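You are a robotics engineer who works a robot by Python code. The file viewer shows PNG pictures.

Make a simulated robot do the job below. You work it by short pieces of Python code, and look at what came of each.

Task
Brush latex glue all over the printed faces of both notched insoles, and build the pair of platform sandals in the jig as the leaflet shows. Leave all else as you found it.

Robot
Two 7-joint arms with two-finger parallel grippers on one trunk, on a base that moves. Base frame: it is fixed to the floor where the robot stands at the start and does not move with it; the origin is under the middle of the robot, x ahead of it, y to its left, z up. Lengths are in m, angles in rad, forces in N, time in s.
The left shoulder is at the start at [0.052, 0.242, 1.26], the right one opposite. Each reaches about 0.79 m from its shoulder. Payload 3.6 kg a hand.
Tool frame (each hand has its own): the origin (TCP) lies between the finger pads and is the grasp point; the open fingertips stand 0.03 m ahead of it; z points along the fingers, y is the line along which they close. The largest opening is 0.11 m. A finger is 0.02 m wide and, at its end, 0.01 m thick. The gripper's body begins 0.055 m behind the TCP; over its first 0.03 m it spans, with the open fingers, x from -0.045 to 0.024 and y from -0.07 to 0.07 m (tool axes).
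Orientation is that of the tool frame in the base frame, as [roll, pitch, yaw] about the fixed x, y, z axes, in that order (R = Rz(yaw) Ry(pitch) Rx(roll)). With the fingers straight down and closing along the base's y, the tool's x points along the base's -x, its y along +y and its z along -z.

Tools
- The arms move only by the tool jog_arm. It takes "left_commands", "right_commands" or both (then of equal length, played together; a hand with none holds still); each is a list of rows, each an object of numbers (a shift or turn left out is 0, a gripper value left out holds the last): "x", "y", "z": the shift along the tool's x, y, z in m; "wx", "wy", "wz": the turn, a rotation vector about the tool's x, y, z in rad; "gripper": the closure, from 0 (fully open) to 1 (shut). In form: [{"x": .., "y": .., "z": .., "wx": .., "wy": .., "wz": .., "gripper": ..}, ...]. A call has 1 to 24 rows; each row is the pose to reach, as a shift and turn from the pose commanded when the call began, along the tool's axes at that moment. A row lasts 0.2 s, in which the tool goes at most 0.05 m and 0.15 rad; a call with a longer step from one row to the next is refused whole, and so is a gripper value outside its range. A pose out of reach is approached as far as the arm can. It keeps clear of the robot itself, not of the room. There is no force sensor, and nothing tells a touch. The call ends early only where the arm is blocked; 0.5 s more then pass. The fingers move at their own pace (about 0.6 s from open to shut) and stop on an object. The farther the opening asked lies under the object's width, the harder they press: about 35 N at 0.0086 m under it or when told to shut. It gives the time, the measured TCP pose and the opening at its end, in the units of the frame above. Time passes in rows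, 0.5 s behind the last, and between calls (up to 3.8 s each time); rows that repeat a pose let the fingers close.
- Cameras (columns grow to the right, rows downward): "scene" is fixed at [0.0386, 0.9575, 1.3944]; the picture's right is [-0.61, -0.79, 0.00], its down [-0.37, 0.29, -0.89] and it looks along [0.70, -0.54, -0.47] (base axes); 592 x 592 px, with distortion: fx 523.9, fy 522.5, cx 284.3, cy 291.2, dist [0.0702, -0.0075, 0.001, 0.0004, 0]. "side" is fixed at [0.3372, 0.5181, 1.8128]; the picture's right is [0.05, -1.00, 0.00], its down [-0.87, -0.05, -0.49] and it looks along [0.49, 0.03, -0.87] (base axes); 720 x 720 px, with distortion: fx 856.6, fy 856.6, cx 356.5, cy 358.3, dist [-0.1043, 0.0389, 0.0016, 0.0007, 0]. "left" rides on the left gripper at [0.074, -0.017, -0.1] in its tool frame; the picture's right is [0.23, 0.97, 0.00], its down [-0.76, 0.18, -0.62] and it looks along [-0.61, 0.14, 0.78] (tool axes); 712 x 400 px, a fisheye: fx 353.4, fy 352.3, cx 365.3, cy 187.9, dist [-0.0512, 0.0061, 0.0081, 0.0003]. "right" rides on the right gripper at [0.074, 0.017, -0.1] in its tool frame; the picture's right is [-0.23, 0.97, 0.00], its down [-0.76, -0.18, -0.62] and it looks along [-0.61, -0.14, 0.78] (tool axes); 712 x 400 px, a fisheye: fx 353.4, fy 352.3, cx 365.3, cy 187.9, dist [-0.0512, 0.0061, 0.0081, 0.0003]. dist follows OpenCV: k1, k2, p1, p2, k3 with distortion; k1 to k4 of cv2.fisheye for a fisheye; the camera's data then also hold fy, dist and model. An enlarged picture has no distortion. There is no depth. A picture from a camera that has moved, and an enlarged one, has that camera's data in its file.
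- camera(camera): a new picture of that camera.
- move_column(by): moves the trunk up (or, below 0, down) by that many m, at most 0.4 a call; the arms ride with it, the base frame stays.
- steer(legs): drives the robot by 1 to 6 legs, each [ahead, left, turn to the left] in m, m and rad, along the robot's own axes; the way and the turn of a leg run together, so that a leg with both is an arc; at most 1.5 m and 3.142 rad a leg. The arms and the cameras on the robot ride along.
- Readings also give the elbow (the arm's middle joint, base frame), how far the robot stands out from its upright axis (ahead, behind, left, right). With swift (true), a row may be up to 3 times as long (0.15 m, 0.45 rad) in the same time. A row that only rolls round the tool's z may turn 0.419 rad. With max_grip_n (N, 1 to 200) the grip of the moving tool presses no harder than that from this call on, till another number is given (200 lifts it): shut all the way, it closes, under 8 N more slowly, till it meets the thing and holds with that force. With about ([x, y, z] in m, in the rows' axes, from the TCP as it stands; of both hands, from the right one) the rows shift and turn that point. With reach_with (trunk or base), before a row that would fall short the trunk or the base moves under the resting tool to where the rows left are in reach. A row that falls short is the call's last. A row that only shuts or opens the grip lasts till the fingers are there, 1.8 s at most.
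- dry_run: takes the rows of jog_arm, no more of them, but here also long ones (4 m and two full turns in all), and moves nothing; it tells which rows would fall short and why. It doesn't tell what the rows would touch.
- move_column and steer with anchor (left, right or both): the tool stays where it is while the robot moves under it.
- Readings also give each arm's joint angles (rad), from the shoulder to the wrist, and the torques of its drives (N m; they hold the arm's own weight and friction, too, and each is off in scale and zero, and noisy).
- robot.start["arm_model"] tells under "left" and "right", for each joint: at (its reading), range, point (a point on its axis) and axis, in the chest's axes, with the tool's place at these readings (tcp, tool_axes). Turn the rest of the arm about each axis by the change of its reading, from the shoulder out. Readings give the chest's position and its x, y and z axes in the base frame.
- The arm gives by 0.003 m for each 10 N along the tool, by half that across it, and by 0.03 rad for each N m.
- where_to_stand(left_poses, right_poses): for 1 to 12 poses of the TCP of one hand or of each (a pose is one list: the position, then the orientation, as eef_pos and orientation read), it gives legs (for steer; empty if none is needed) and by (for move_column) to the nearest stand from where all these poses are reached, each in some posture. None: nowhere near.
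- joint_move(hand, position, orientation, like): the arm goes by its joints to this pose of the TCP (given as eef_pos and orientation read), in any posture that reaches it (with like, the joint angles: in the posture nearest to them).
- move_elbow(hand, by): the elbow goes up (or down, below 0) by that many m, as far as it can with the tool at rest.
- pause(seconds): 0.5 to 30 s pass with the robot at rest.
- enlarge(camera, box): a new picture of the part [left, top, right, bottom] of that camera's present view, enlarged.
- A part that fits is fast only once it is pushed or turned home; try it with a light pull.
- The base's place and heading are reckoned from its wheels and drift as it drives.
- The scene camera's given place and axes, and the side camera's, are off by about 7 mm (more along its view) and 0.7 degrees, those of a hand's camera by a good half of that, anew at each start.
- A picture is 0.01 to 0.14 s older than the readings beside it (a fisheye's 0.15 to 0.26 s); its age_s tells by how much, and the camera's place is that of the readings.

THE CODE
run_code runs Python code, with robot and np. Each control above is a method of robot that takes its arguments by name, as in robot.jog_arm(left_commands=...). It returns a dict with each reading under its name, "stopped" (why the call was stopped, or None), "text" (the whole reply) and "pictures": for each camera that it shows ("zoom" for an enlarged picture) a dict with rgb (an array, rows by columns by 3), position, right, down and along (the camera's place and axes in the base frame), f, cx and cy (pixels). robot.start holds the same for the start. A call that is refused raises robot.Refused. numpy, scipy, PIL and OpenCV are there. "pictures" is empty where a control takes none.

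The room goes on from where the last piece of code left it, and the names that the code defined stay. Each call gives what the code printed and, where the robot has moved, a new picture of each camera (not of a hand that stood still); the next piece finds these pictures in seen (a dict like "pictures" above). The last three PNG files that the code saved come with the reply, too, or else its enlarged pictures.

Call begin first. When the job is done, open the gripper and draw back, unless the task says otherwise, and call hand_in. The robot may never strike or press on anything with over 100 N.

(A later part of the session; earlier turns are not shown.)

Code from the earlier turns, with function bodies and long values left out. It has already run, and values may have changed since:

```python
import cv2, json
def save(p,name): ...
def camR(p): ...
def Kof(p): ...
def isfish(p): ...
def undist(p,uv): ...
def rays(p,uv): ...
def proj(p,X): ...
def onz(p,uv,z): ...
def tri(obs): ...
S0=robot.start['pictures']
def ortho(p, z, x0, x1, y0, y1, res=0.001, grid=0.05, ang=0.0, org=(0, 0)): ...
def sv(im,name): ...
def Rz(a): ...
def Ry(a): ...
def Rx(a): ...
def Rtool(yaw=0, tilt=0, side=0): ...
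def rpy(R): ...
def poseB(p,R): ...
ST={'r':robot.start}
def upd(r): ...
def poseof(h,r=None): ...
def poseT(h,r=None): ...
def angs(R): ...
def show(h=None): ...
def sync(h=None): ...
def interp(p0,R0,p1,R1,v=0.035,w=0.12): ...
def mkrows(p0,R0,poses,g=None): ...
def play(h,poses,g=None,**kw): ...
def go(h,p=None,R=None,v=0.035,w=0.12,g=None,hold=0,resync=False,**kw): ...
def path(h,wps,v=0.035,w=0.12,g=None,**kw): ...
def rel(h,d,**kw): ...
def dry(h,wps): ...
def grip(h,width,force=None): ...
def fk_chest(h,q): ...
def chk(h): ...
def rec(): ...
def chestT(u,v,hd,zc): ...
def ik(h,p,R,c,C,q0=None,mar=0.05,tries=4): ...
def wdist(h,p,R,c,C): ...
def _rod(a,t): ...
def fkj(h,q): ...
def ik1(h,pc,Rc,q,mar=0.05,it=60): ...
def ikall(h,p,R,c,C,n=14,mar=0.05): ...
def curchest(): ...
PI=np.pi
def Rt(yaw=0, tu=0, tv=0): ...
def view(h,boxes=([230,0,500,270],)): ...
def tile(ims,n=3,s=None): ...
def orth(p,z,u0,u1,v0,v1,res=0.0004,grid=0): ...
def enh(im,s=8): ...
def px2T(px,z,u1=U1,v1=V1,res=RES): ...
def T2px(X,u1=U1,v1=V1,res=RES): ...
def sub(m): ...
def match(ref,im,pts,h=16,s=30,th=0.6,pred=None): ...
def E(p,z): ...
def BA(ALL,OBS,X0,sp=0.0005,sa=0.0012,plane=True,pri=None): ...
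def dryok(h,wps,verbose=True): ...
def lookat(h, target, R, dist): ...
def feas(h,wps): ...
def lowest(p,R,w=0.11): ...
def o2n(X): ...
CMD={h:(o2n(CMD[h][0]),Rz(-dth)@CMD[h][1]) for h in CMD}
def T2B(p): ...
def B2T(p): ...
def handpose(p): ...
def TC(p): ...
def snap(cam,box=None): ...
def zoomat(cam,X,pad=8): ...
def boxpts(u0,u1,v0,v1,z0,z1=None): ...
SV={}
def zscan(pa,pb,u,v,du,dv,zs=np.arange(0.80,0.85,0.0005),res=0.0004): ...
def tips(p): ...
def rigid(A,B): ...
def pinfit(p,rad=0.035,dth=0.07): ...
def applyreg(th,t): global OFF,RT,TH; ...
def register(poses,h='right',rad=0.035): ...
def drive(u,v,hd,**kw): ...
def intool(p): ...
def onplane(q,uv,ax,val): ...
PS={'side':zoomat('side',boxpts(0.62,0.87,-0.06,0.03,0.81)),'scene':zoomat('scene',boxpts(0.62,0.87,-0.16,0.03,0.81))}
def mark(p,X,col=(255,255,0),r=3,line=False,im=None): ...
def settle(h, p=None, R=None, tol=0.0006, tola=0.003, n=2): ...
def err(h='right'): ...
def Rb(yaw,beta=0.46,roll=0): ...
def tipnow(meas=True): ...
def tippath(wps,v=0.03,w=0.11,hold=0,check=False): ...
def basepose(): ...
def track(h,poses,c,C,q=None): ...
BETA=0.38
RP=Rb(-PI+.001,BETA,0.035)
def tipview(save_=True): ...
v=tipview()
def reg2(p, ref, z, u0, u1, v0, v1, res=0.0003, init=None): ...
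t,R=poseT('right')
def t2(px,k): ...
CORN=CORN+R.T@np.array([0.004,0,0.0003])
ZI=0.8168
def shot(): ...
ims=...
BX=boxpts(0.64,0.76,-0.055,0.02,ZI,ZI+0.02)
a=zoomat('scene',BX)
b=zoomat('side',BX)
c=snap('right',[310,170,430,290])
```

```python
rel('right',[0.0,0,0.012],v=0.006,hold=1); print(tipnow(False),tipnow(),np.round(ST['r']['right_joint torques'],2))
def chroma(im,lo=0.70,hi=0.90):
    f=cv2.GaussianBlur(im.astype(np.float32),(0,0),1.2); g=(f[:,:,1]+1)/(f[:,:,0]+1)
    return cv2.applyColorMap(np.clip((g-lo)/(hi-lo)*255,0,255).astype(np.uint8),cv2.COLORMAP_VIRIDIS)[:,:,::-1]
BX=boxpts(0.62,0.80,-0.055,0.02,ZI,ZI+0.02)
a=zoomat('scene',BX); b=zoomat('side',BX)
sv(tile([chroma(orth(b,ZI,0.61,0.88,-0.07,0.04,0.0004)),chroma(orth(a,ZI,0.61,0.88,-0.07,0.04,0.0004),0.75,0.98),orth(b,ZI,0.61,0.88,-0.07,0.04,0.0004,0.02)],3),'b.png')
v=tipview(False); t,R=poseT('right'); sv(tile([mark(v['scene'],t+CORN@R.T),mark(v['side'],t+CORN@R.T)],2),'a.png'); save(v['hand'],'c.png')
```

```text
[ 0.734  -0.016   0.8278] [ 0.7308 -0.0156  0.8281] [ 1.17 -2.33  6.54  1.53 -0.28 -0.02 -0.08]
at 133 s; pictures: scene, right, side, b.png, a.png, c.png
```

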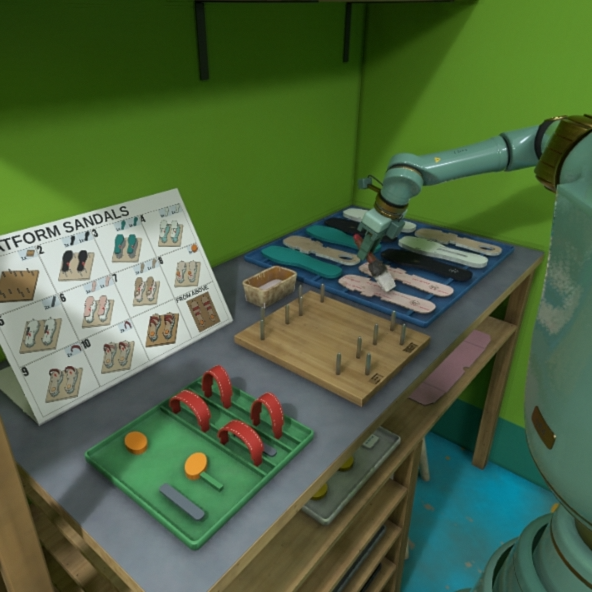

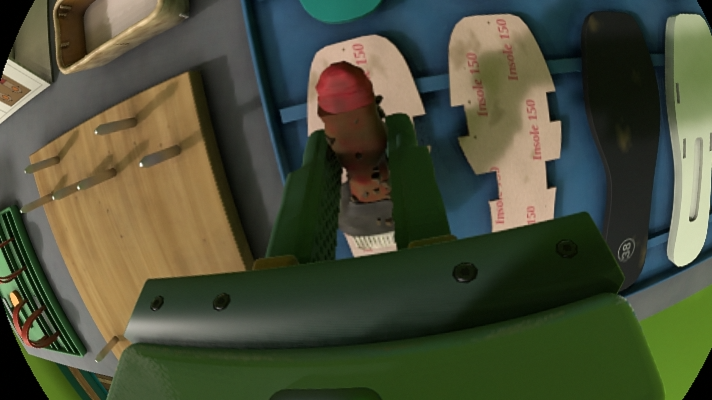

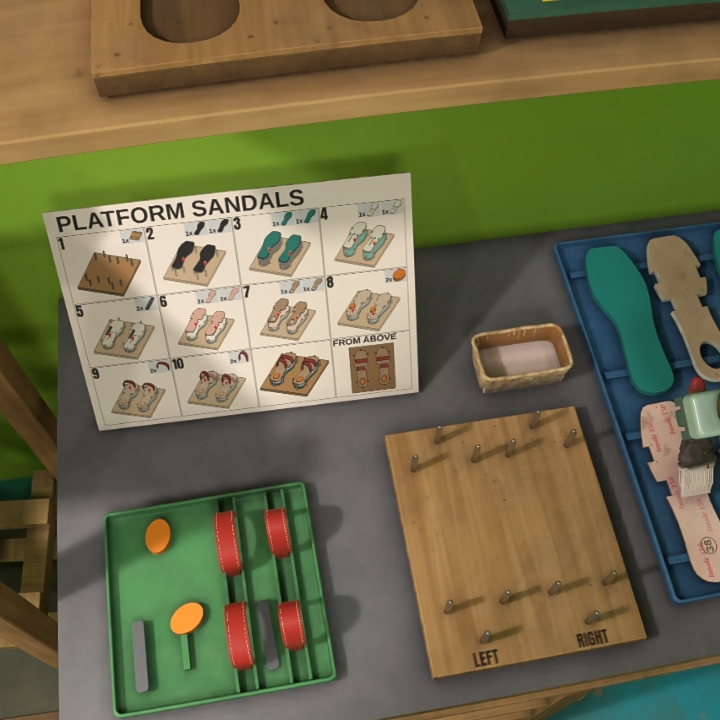

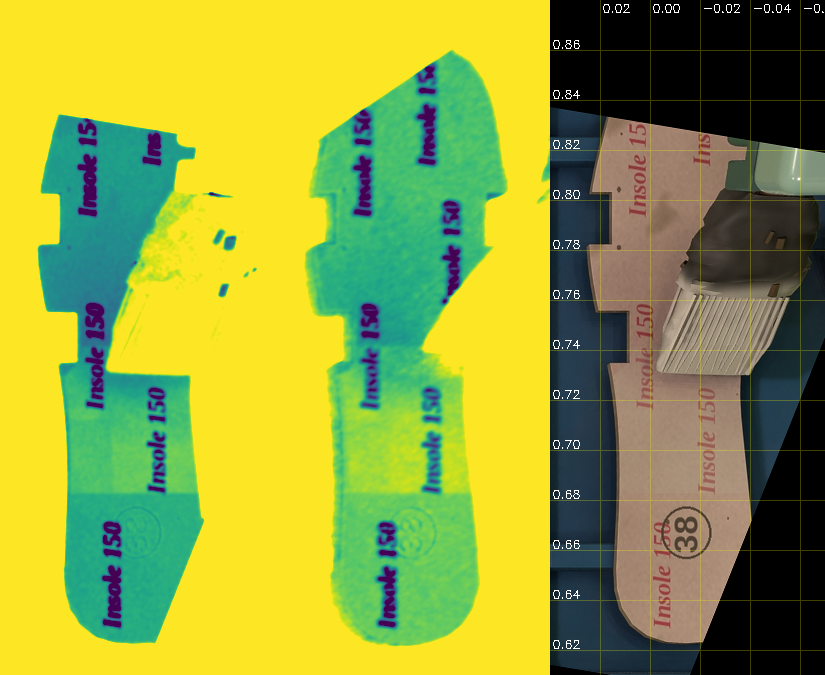

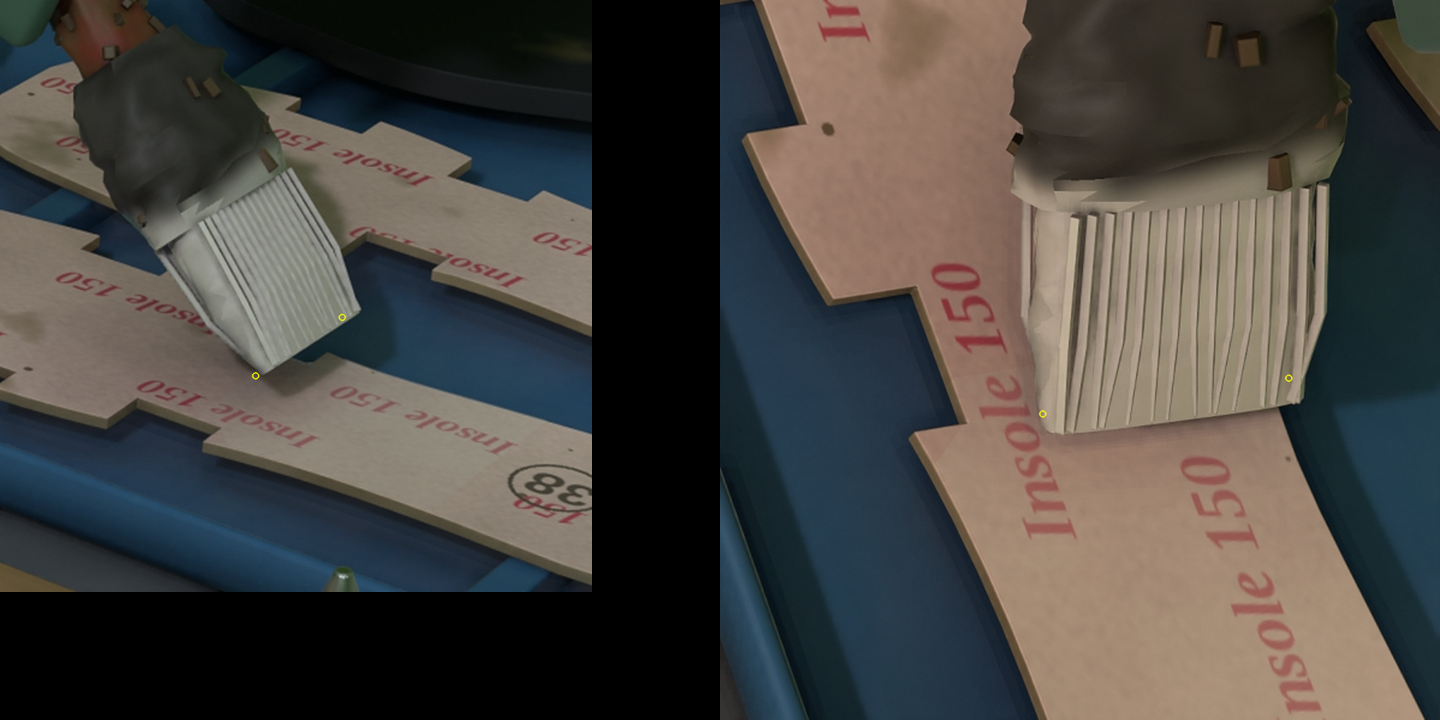

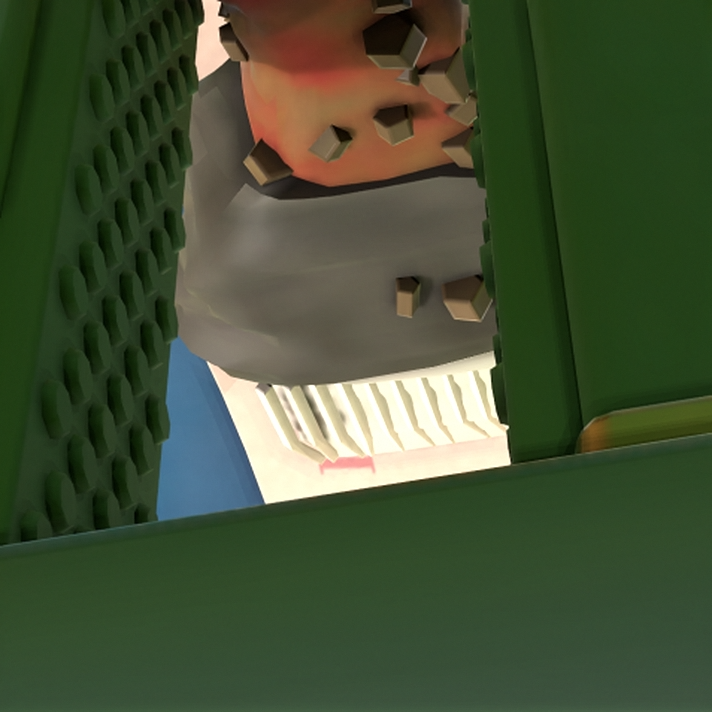

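```python
cs=[]
for a,b in [((1058-720,433),(267,373)),((1300-720,402),(360,313))]:
    X_,e=tri([(TC(v['side']),a),(TC(v['scene']),b)]); print(X_,e,R.T@(X_-t)); cs.append(X_)
CORN=(np.array(cs)-t)@R; TIP=CORN.mean(0); print(TIP,tipnow(False))
HREF=v['hand']
def slip():
    p=snap('right',[310,170,430,290]); a=enh(HREF['rgb'],10)[255:400,300:470]; b=enh(p['rgb'],10)
    c,x,y=sub(cv2.matchTemplate(b,a,cv2.TM_CCOEFF_NORMED)); return round(float(x-300),1),round(float(y-255),1),round(c,2)
tippath([([0.735,-0.016,ZI+0.002],RP,0.004)]); print(tipnow(),slip())
for u_ in (0.765,0.795,0.825):
    tippath([([u_,-0.016,ZI+0.002],RP,0.006)]); print(tipnow(),slip(),np.round(ST['r']['right_joint torques'],2))
tippath([([0.83,-0.016,ZI+0.02],RP,0.007),([0.90,-0.01,ZI+0.06],RP)])
BX=boxpts(0.62,0.87,-0.055,0.02,ZI)
a=zoomat('scene',BX); b=zoomat('side',BX)
sv(tile([chroma(orth(b,ZI,0.61,0.88,-0.07,0.04,0.0004)),chroma(orth(a,ZI,0.61,0.88,-0.07,0.04,0.0004),0.75,0.98),orth(b,ZI,0.61,0.88,-0.07,0.04,0.0004,0.02),orth(a,ZI,0.61,0.88,-0.07,0.04,0.0004,0.02)],4),'b.png')
```

```text
[0.728  0.0021 0.8296] [0.0004757016650476791, 0.0004757016650475676] [-0.0914 -0.0247  0.0565]
[ 0.7258 -0.0324  0.8311] [0.0001116768180274862, 0.0001116768180272761] [-0.0933  0.0099  0.0553]
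[-0.0923 -0.0074  0.0559] [ 0.7301 -0.0155  0.8301]
[ 0.7334 -0.0152  0.8185] (0.1, -0.2, 1.0)
[ 0.7635 -0.0159  0.8195] (0.0, 0.5, 0.99) [ 3.25 -3.64  6.32  0.96 -0.25 -0.14  0.03]
[ 0.7953 -0.0158  0.8188] (0.1, 0.6, 0.98) [ 3.75 -3.91  6.56  0.49 -0.19 -0.17 -0.06]
[ 0.823  -0.0157  0.8187] (-0.1, 1.1, 0.97) [ 4.91 -3.38  6.2   0.44 -0.42 -0.26  0.01]
at 140 s; pictures: scene, right, side, b.png
```

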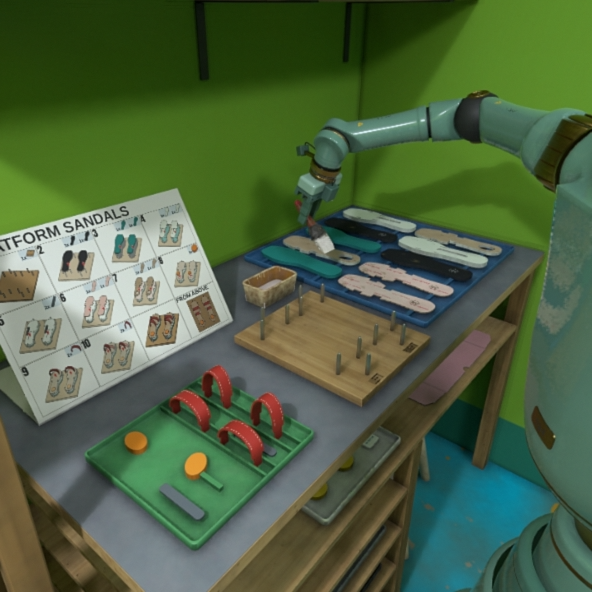

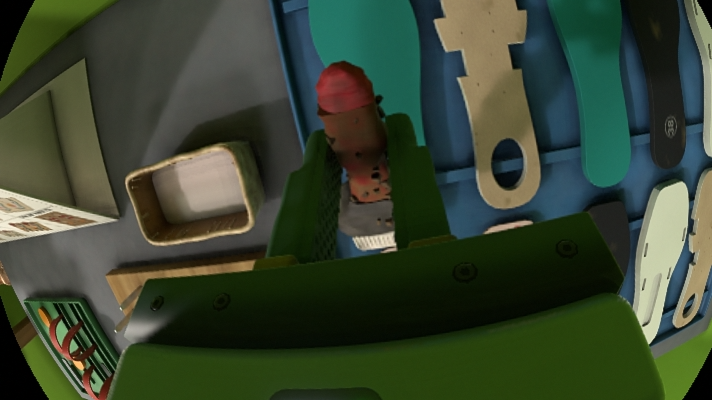

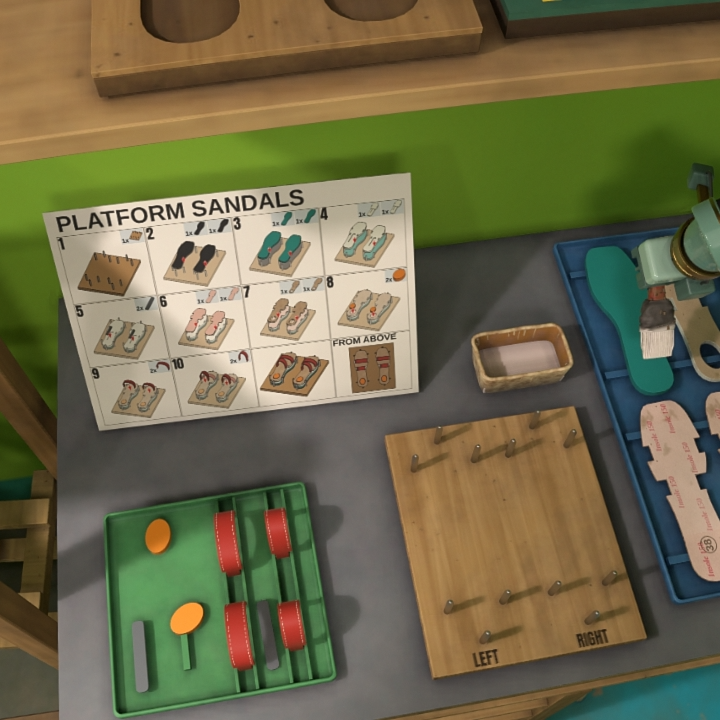

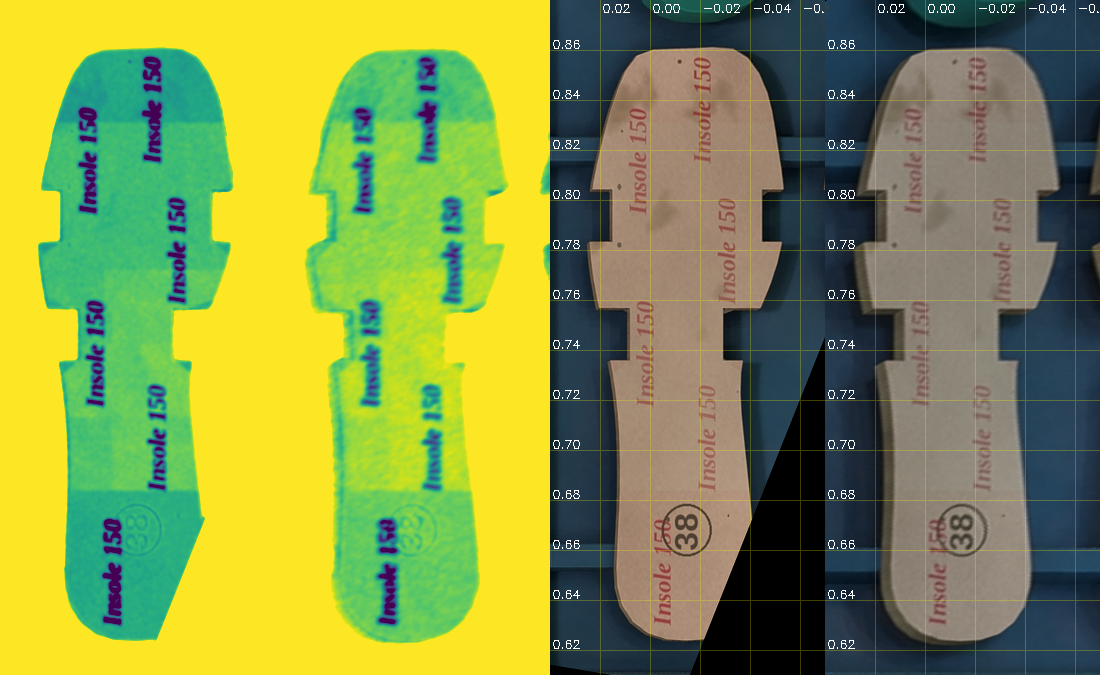

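```python
RDIP=Rb(-PI/2,BETA+0.05)
tippath([([0.9425,0.12,0.88],RDIP),([0.9425,0.12,0.84],RDIP,0.012)],check=True,hold=1); print(tipnow()); show('right')
BX=boxpts(0.90,0.98,0.08,0.2,0.82,0.88)
sv(tile([zoomat('scene',BX)['rgb'],zoomat('side',BX)['rgb']],2),'a.png'); save(snap('right',[270,110,480,290]),'b.png')
```

```text
[0.9405 0.1213 0.8404]
right p [0.9479 0.1819 0.9297] yaw/tilt/side [-1.5776 -0.429   0.0042] w 0.0215 elbow [0.69  0.001 1.18 ] q [ 1.66  1.07 -1.9   0.92 -1.29  1.29 -1.61] tau [13.59  1.61  4.78 -0.9   0.28  0.26  0.  ]
at 145 s; pictures: scene, right, side, a.png, b.png
```

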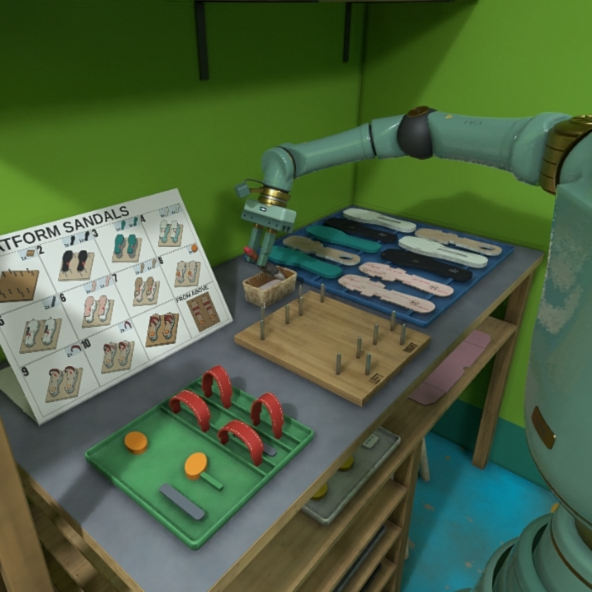

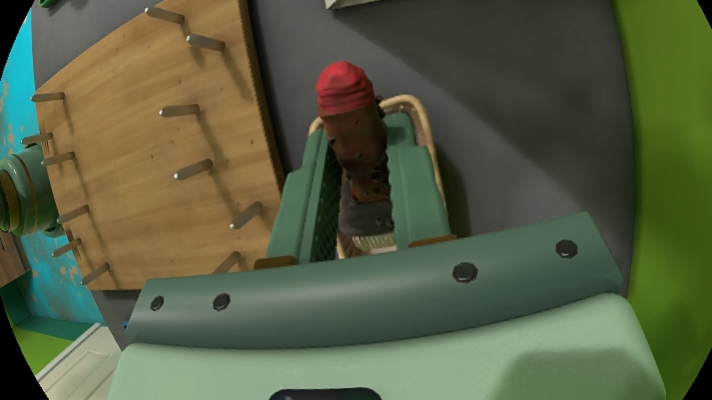

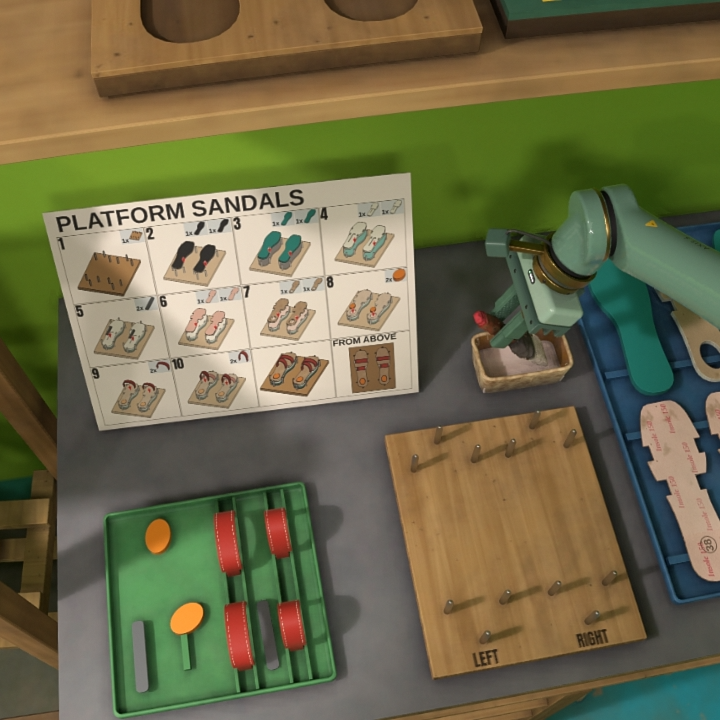

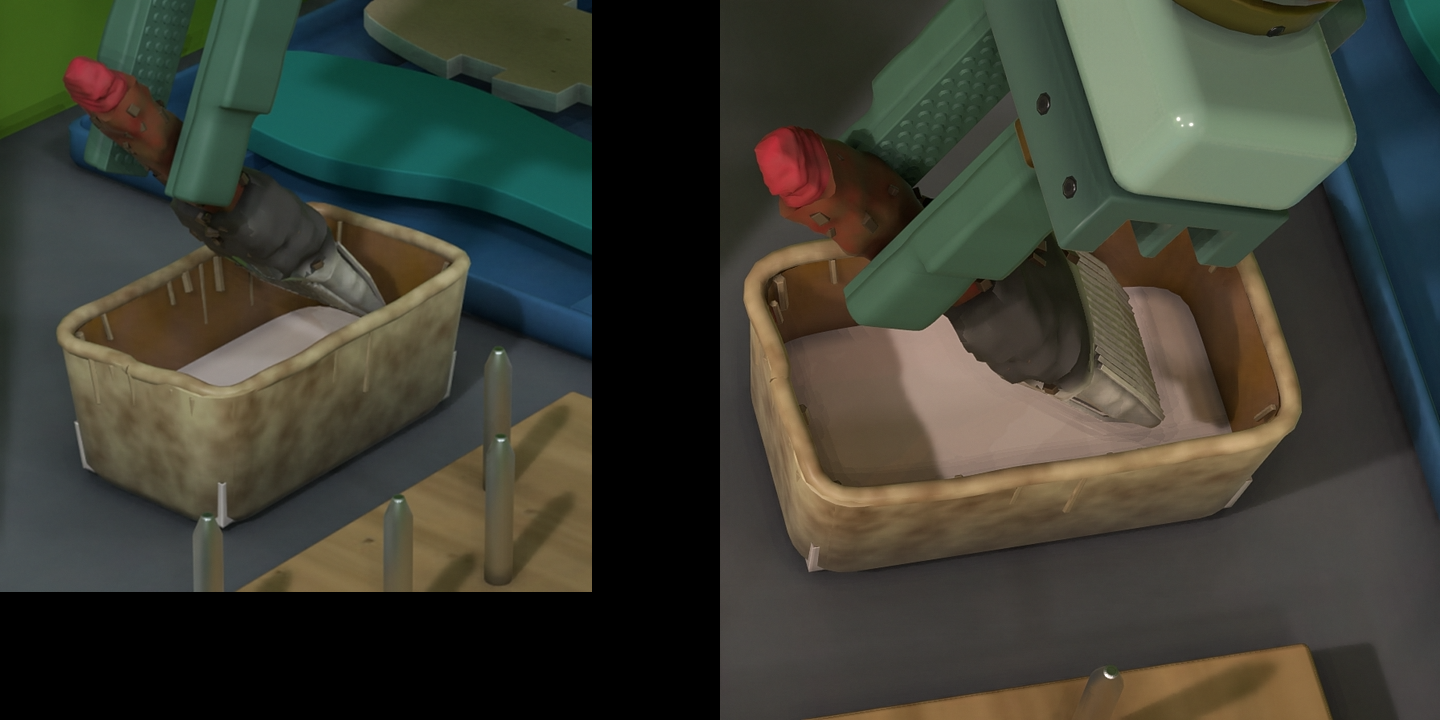

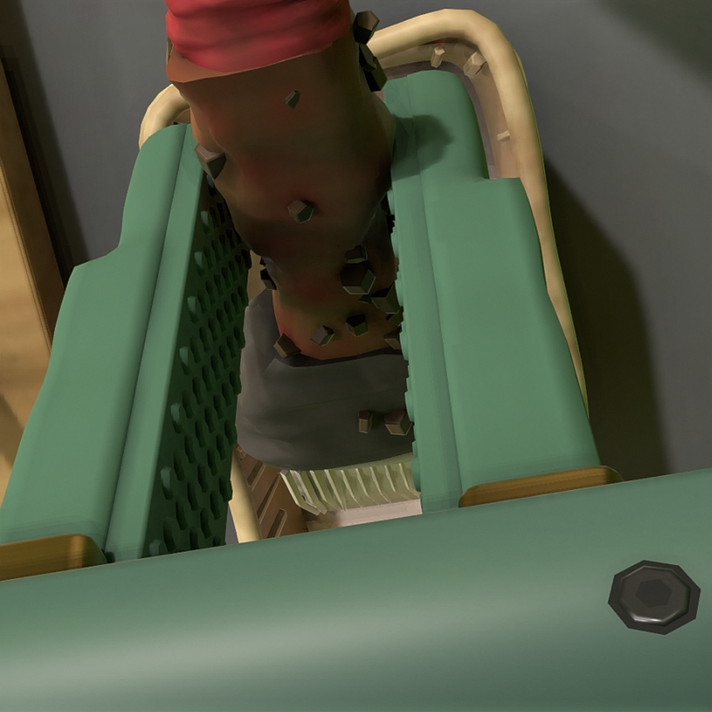

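```python
s_=zoomat('side',BX); nc=onz(TC(s_),(1162-720,422),0.8404)[0]; print('near corner',nc)
DU=float(np.clip(0.9465-0.019-nc[0],-0.004,0.004)); print(DU)
DIP=np.array([0.9425+DU,0.12,0.815])
def dip(first=False):
    w=[] if first else [([DIP[0],0.12,0.878],RDIP)]
    tippath(w+[([DIP[0],0.12,0.84],RDIP,0.015),(DIP,RDIP,0.008)],hold=4,check=not first)
    tippath([([DIP[0],0.12,0.845],RDIP,0.006)],hold=5)
    tippath([([DIP[0],0.12,0.88],RDIP,0.015)])
def stroke(lane,dz=0.002,v=0.006):
    u0,v0=lane[0]
    tippath([([u0,v0,ZI+0.025],RP,0.035),([u0,v0,ZI+0.008],RP,0.01),([u0,v0,ZI+dz],RP,0.003)],check=True)
    tippath([([u_,v_,ZI+dz],RP,v) for u_,v_ in lane[1:]]+[([lane[-1][0]+0.002,lane[-1][1],ZI+0.025],RP,0.008)])
    print('stroke done',slip(),err())
L1=[(0.636,-0.008),(0.66,-0.004),(0.73,-0.002),(0.78,0.005),(0.82,0.003),(0.851,-0.006)]
R1=[(0.636,-0.020),(0.66,-0.024),(0.73,-0.020),(0.78,-0.034),(0.82,-0.032),(0.851,-0.023)]
def toinsole(): tippath([([0.87,0.01,0.875],RP)],check=True)
def coatview(name='b.png'):
    a=zoomat('scene',boxpts(0.62,0.87,-0.155,0.03,ZI)); b=zoomat('side',boxpts(0.62,0.87,-0.055,0.02,ZI))
    sv(np.hstack([chroma(orth(b,ZI,0.61,0.88,-0.07,0.04,0.0004),0.74,0.90),chroma(orth(a,ZI,0.61,0.88,-0.165,0.04,0.0004),0.84,1.0),orth(a,ZI,0.61,0.88,-0.165,0.04,0.0004,0.02)]),name)
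    return a,b
dip(True); toinsole(); stroke(L1)
tippath([([0.87,0.01,0.875],RP),([DIP[0],0.12,0.88],RDIP)],hold=1)
CV=[coatview()]
```

```text
near corner [0.9255 0.1196 0.8404]
0.001989030237271483
stroke done (-0.3, 7.2, 0.92) [-1.6  0.1 -0.2 -0.8 -3.3 -1.4]
at 169 s; pictures: scene, right, side, b.png
```

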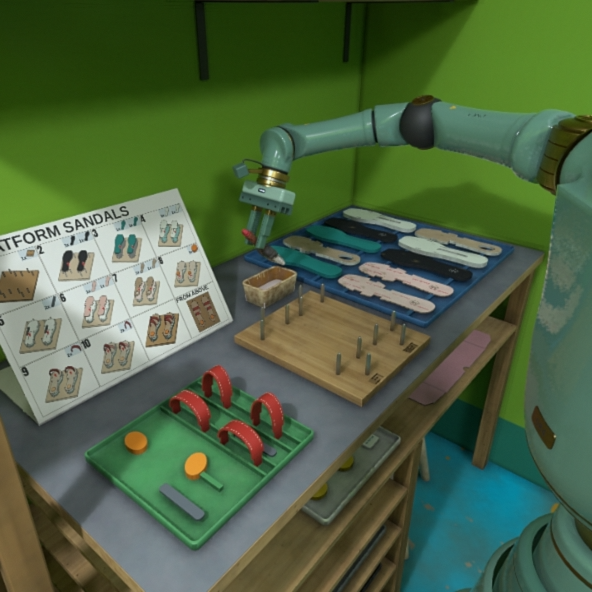

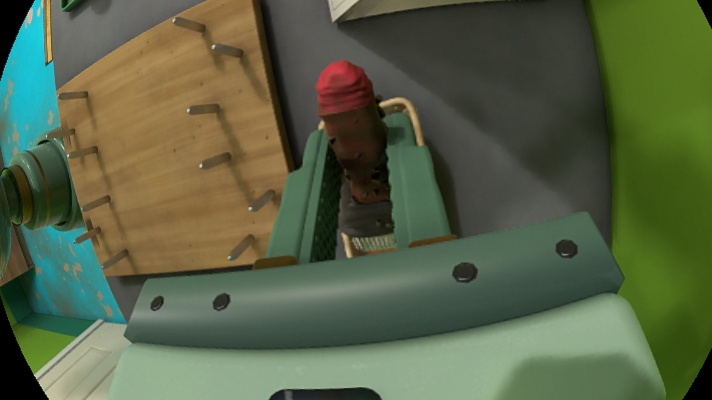

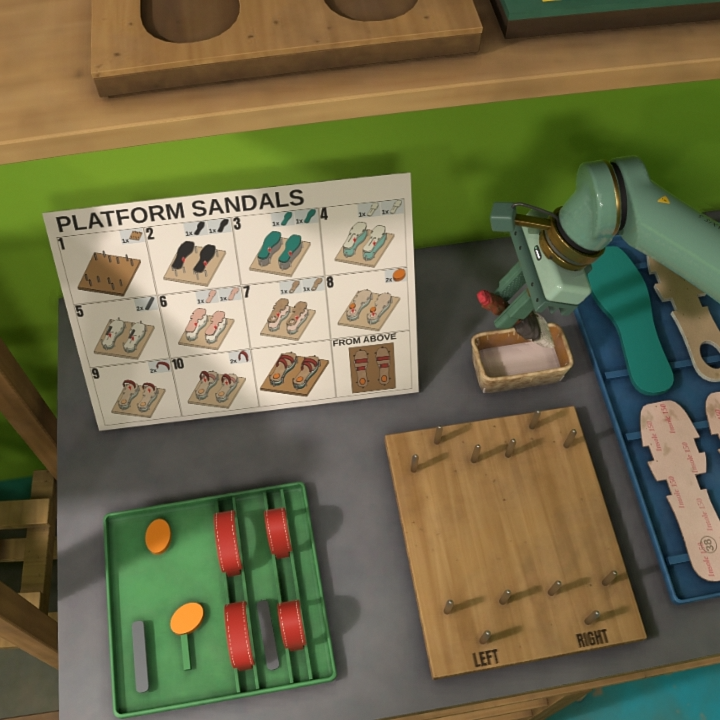

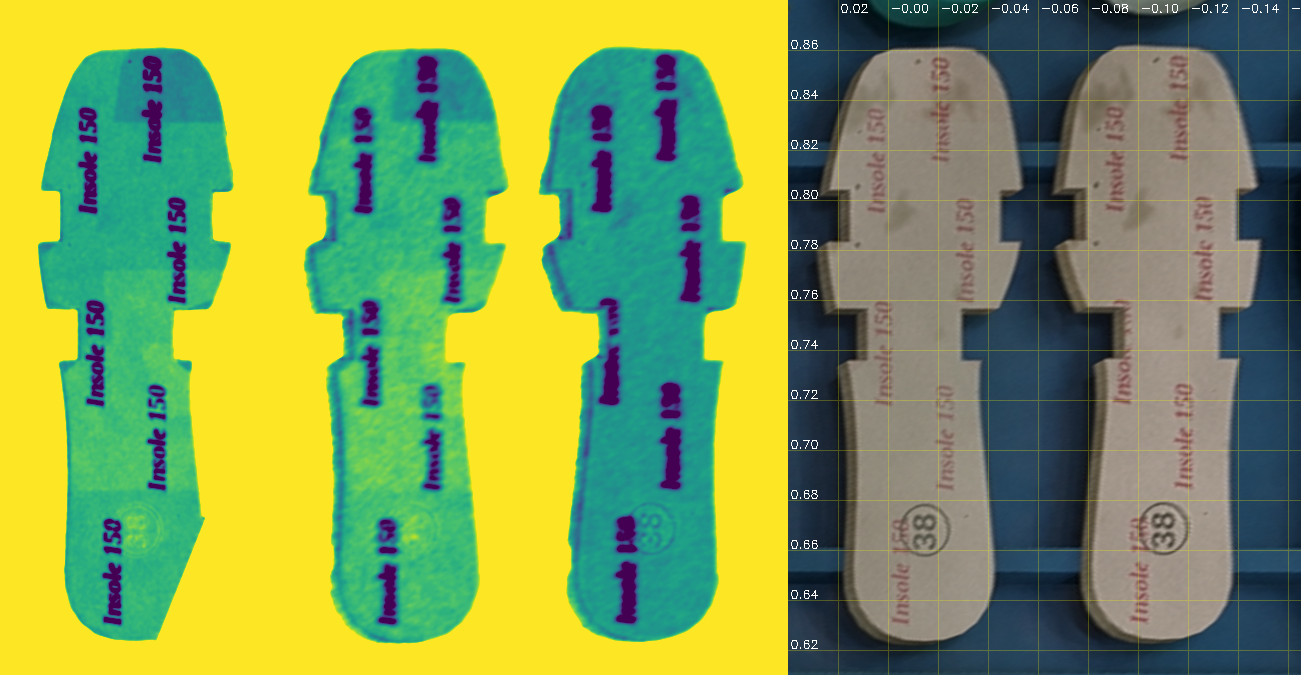

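```python
CORN0=CORN.copy()
def updtip():
    global CORN,TIP
    x,y,c=slip()
    if c>0.6:
        a=y*0.00087; piv=np.array([0,0,0.0185]); p0,R0=CMD['right']
        CORN=(CORN0-piv)@Ry(-a).T+piv; TIP=CORN.mean(0)
    return y,c
def stroke(lane,dz=0.001,v=0.005):
    u0,v0=lane[0]; updtip()
    tippath([([u0,v0,ZI+0.025],RP,0.035),([u0,v0,ZI+0.008],RP,0.01),([u0,v0,ZI+dz+0.001],RP,0.003)],check=True)
    log=[]
    for u_,v_ in lane[1:]:
        tippath([([u_,v_,ZI+dz+(0.001 if (u_>0.825 or u_<0.665) else 0)],RP,v)]); z_=tipnow()[2]; log.append((u_,round((z_-ZI)*1000,1),updtip()[0]))
    tippath([([lane[-1][0]+0.002,lane[-1][1],ZI+0.025],RP,0.008)])
    print('stroke done',log,TIP)
print(updtip(),TIP,CORN0.mean(0))
def cells(a,v0,z=ZI):
    out=np.zeros((8,3))
    for i in range(8):
        for j in range(3):
            u_=0.624+0.0296*(7.5-i); v_=v0+(1-j)*0.019
            im=orth(a,z,u_-0.011,u_+0.011,v_-0.004,v_+0.004,0.0005).astype(float).reshape(-1,3)
            g=im[:,1]/im[:,0]; ok=(g>0.8)&(g<1.03)&(im[:,0]>70); g=g[ok]
            out[i,j]=np.percentile(g,70) if len(g)>20 else np.nan
    return out
def report(a): print(np.round(np.hstack([cells(a,-0.014),cells(a,-0.109)])*1000))
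report(CV[0][0])
def park(): tippath([([0.87,0.01,0.875],RP),([DIP[0],0.12,0.88],RDIP)],hold=1)
dip(True); toinsole(); stroke(R1); park(); CV.append(coatview()); report(CV[-1][0])
```

```text
(7.9, 0.78) [-0.0926 -0.0074  0.0553] [-0.0923 -0.0074  0.0559]
[[946. 926. 919. 924. 932. 930.]
 [921. 944. 949. 915. 932. 933.]
 [945. 950. 931. 932. 931. 912.]
 [944. 964. 952. 928. 929. 927.]
 [957. 959. 972. 917. 926. 929.]
 [965. 965. 966. 926. 926. 927.]
 [952. 963. 950. 925. 931. 931.]
 [952. 953. 954. 931. 926. 927.]]
stroke done [(0.66, np.float64(1.6), 9.1), (0.73, np.float64(0.9), 11.6), (0.78, np.float64(1.1), 13.9), (0.82, np.float64(0.3), 14.7), (0.851, np.float64(1.4), 14.5)] [-0.0928 -0.0074  0.0547]
[[939. 950. 950. 921. 932. 929.]
 [944. 958. 957. 915. 931. 932.]
 [951. 958. 936. 931. 929. 912.]
 [932. 965. 973. 927. 928. 926.]
 [958. 972. 964. 917. 926. 925.]
 [959. 965. 960. 926. 926. 926.]
 [965. 960. 961. 925. 929. 927.]
 [953. 955. 961. 931. 926. 931.]]
at 197 s; pictures: scene, side, b.png
```

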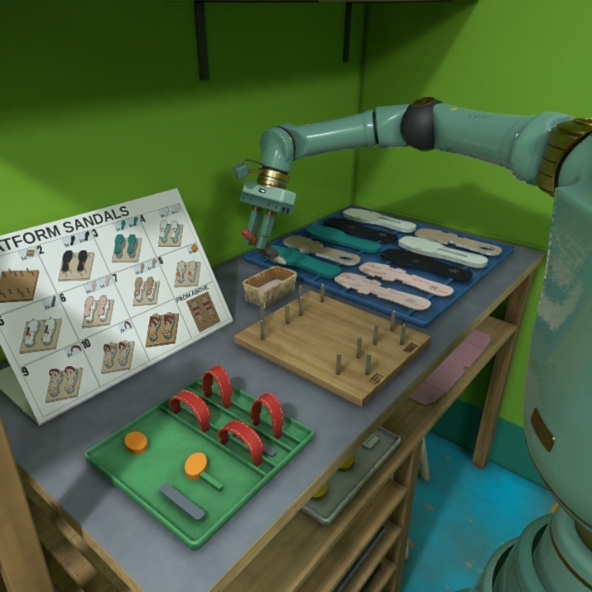

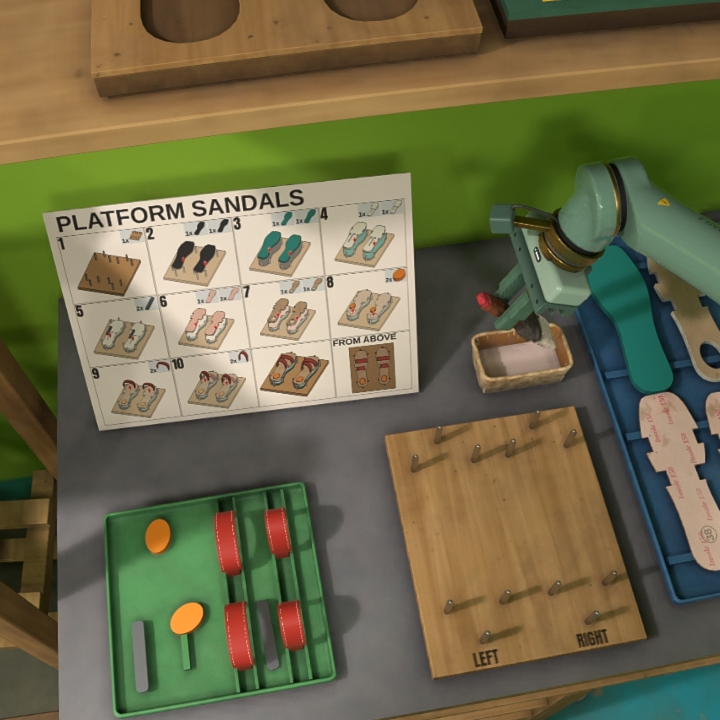

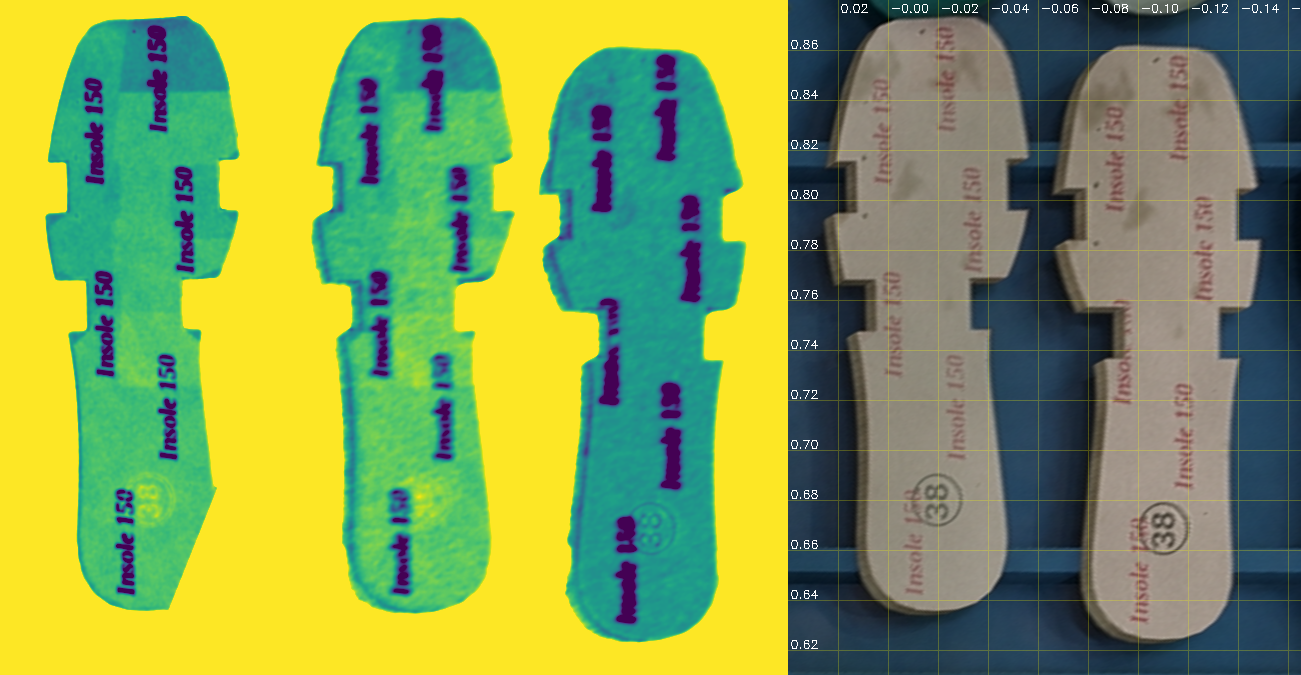

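```python
def orthp(p,z,pose,u0,u1,v0,v1,res=0.0004,grid=0):
    # picture in a part's own frame; pose=(u,v,yaw) of its origin
    return ortho(TC(p),z,u0,u1,v0,v1,res,grid,ang=pose[2],org=pose[:2])
def pinkmask(im):
    f=im.astype(np.float32); return cv2.GaussianBlur(np.clip((f[:,:,0]-f[:,:,2])/(f.sum(2)+10)*12+0.5,0,1),(0,0),1.5)
def fitpose(p,refim,z,pose,box,res=0.0004,feat=pinkmask,mask=None):
    a=feat(refim); pose=np.array(pose,float)
    b=feat(orthp(p,z,pose,box[0]-.02,box[1]+.02,box[2]-.012,box[3]+.012,res))
    c,x,y=sub(cv2.matchTemplate(b,a,cv2.TM_CCOEFF_NORMED)); pose[:2]+=Rz(pose[2])[:2,:2]@[0.02-y*res,0.012-x*res]
    w=np.ones_like(a) if mask is None else mask
    def f(x): return ((feat(orthp(p,z,x,*box,res))-a)*w)[::2,::2].ravel().astype(float)
    for it in range(8):
        r0=f(pose); J=np.array([(f(pose+d)-f(pose-d))/2 for d in np.diag([0.0004,0.0004,0.004])]).T
        W=1/(1+(r0/0.2)**2); s=-np.linalg.lstsq(J*W[:,None],r0*W,rcond=None)[0]; pose+=s*[0.0004,0.0004,0.004]
        if np.abs(s).max()<0.05: break
    return pose
IB=(-0.125,0.125,-0.044,0.044)
IP0={1:np.array([0.7425,-0.0145,0.]),2:np.array([0.7425,-0.109,0.])}
DRY={(k,c):orthp(PS[c],ZI,IP0[k],*IB) for k in(1,2) for c in('scene','side')}
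IP={k:IP0[k].copy() for k in IP0}
def coat(p,k,pose=None):
    c=p['cam']; pose=fitpose(p,DRY[k,'scene'],ZI,IP[k],IB) if pose is None else pose
    a=cv2.GaussianBlur(orthp(p,ZI,pose,*IB).astype(np.float32),(0,0),2.5)+1; b=cv2.GaussianBlur(DRY[k,c].astype(np.float32),(0,0),2.5)+1
    d=np.log(a[:,:,1]/a[:,:,0])-np.log(b[:,:,1]/b[:,:,0]); m=pinkmask(DRY[k,c])>0.6
    return pose,d,m
def cm(d,m,lo=-0.01,hi=0.08): return cv2.applyColorMap(np.clip((d-lo)/(hi-lo)*255,0,255).astype(np.uint8),cv2.COLORMAP_TURBO)[:,:,::-1]*m[:,:,None].astype(np.uint8)
upd(robot.pause(seconds=20)); CV.append(coatview('c.png'))
ims=[]
for a,b in CV:
    pose,d,m=coat(a,1); print(pose); ims.append(cm(d,m,-0.01,0.07)); _,d,m=coat(b,1,pose); ims.append(cm(d,m,-0.01,0.10))
IP[1]=pose
sv(np.hstack(ims[0::2]+ims[1::2]),'a.png')
sv(np.hstack([orth(S0['side']|{'cam':'side'},0.823,0.80,1.13,-0.08,0.04,0.0006,0.02),orth(snap('side'),0.823,0.80,1.13,-0.08,0.04,0.0006,0.02)]),'b.png')
```

```text
[ 0.7422 -0.0142 -0.0013]
[ 0.7543 -0.0178  0.0146]
[ 0.7543 -0.0178  0.0146]
at 217 s; pictures: scene, side, c.png, a.png, b.png
```

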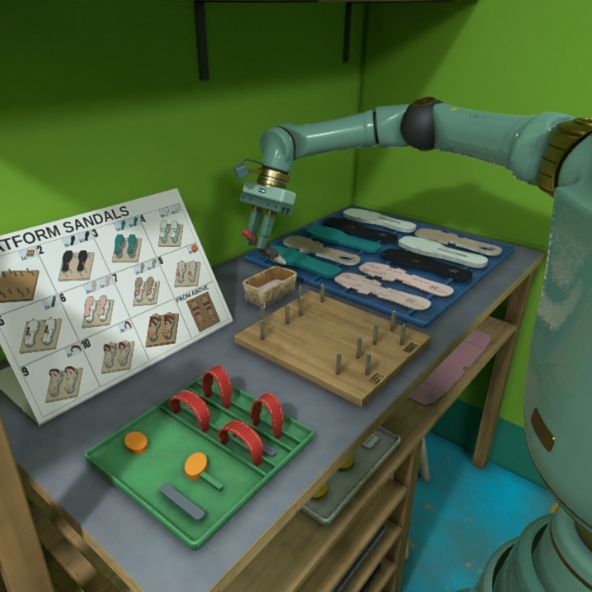

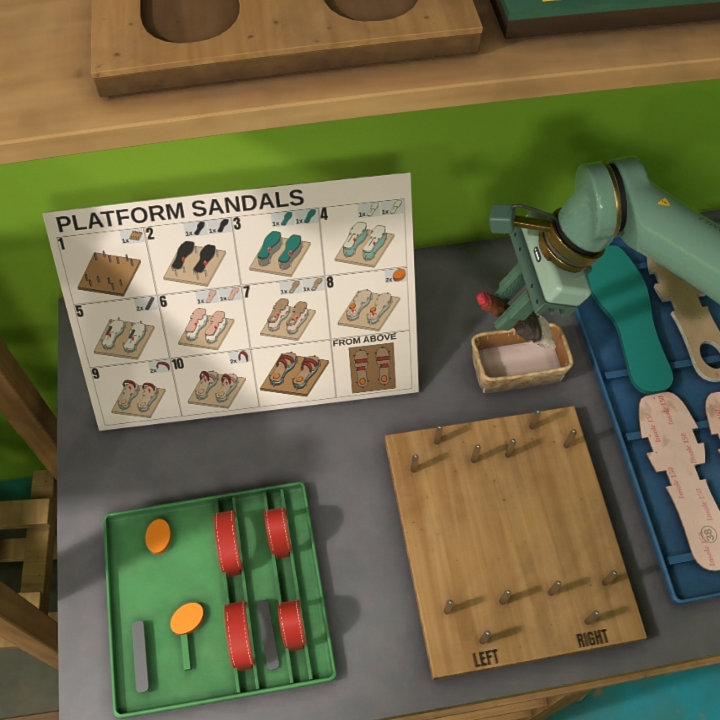

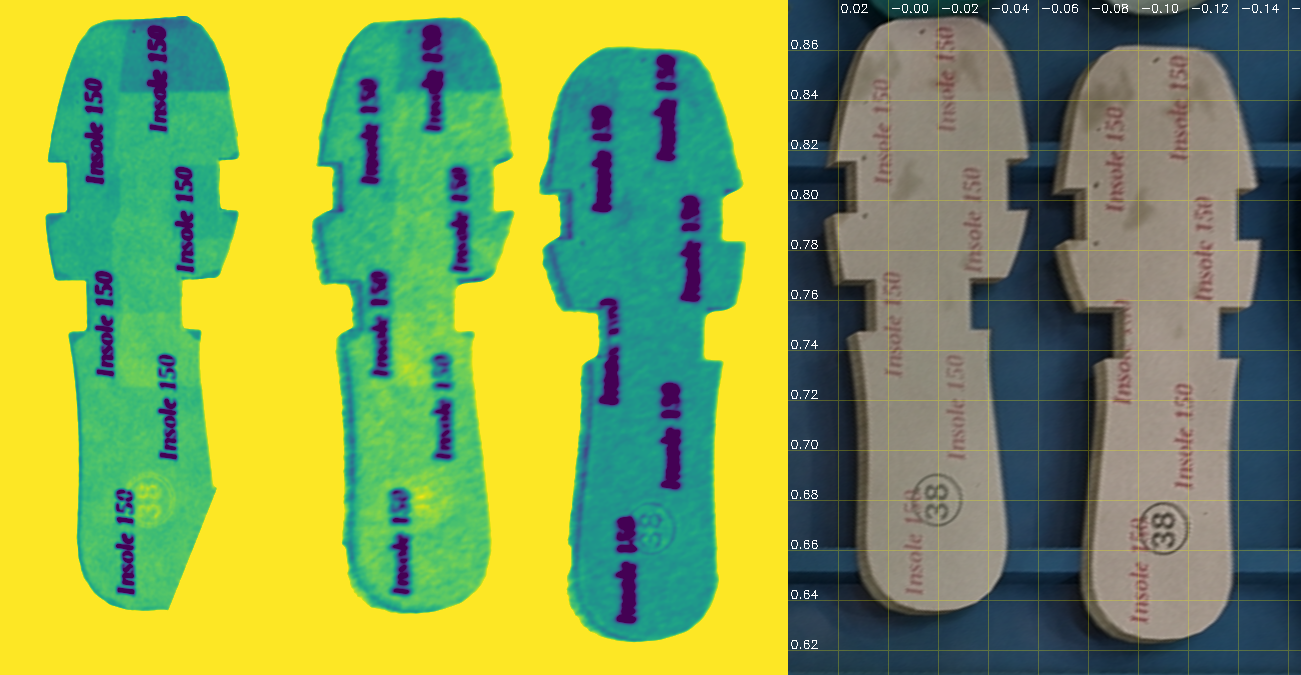

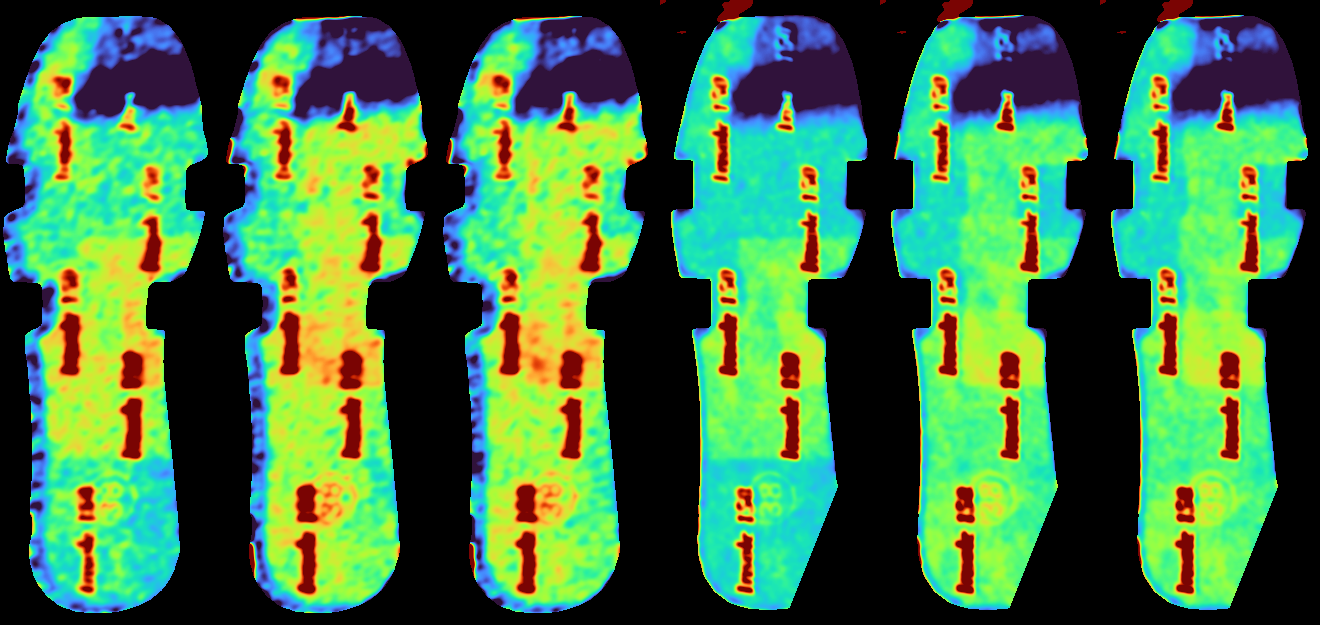

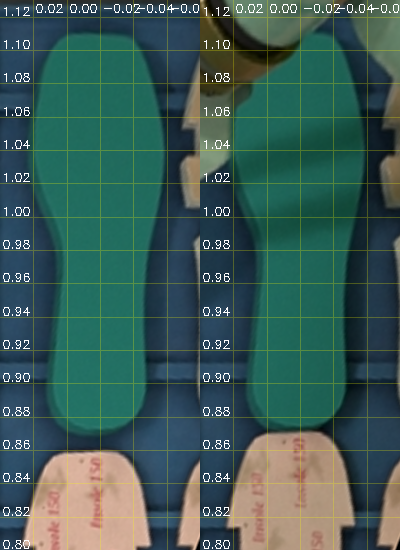

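```python
dip(True); toinsole(); updtip(); tippath([([0.80,-0.016,ZI+0.025],RP),([0.80,-0.016,ZI+0.012],RP,0.006)],hold=1)
v=tipview(False); t,R=poseT('right'); sv(tile([mark(v['scene'],t+CORN@R.T),mark(v['side'],t+CORN@R.T)],2),'a.png'); print(t+CORN@R.T)
```

```text
[[ 0.8006  0.0017  0.8262]
 [ 0.7982 -0.0328  0.8277]]
at 227 s; pictures: scene, right, side, a.png
```

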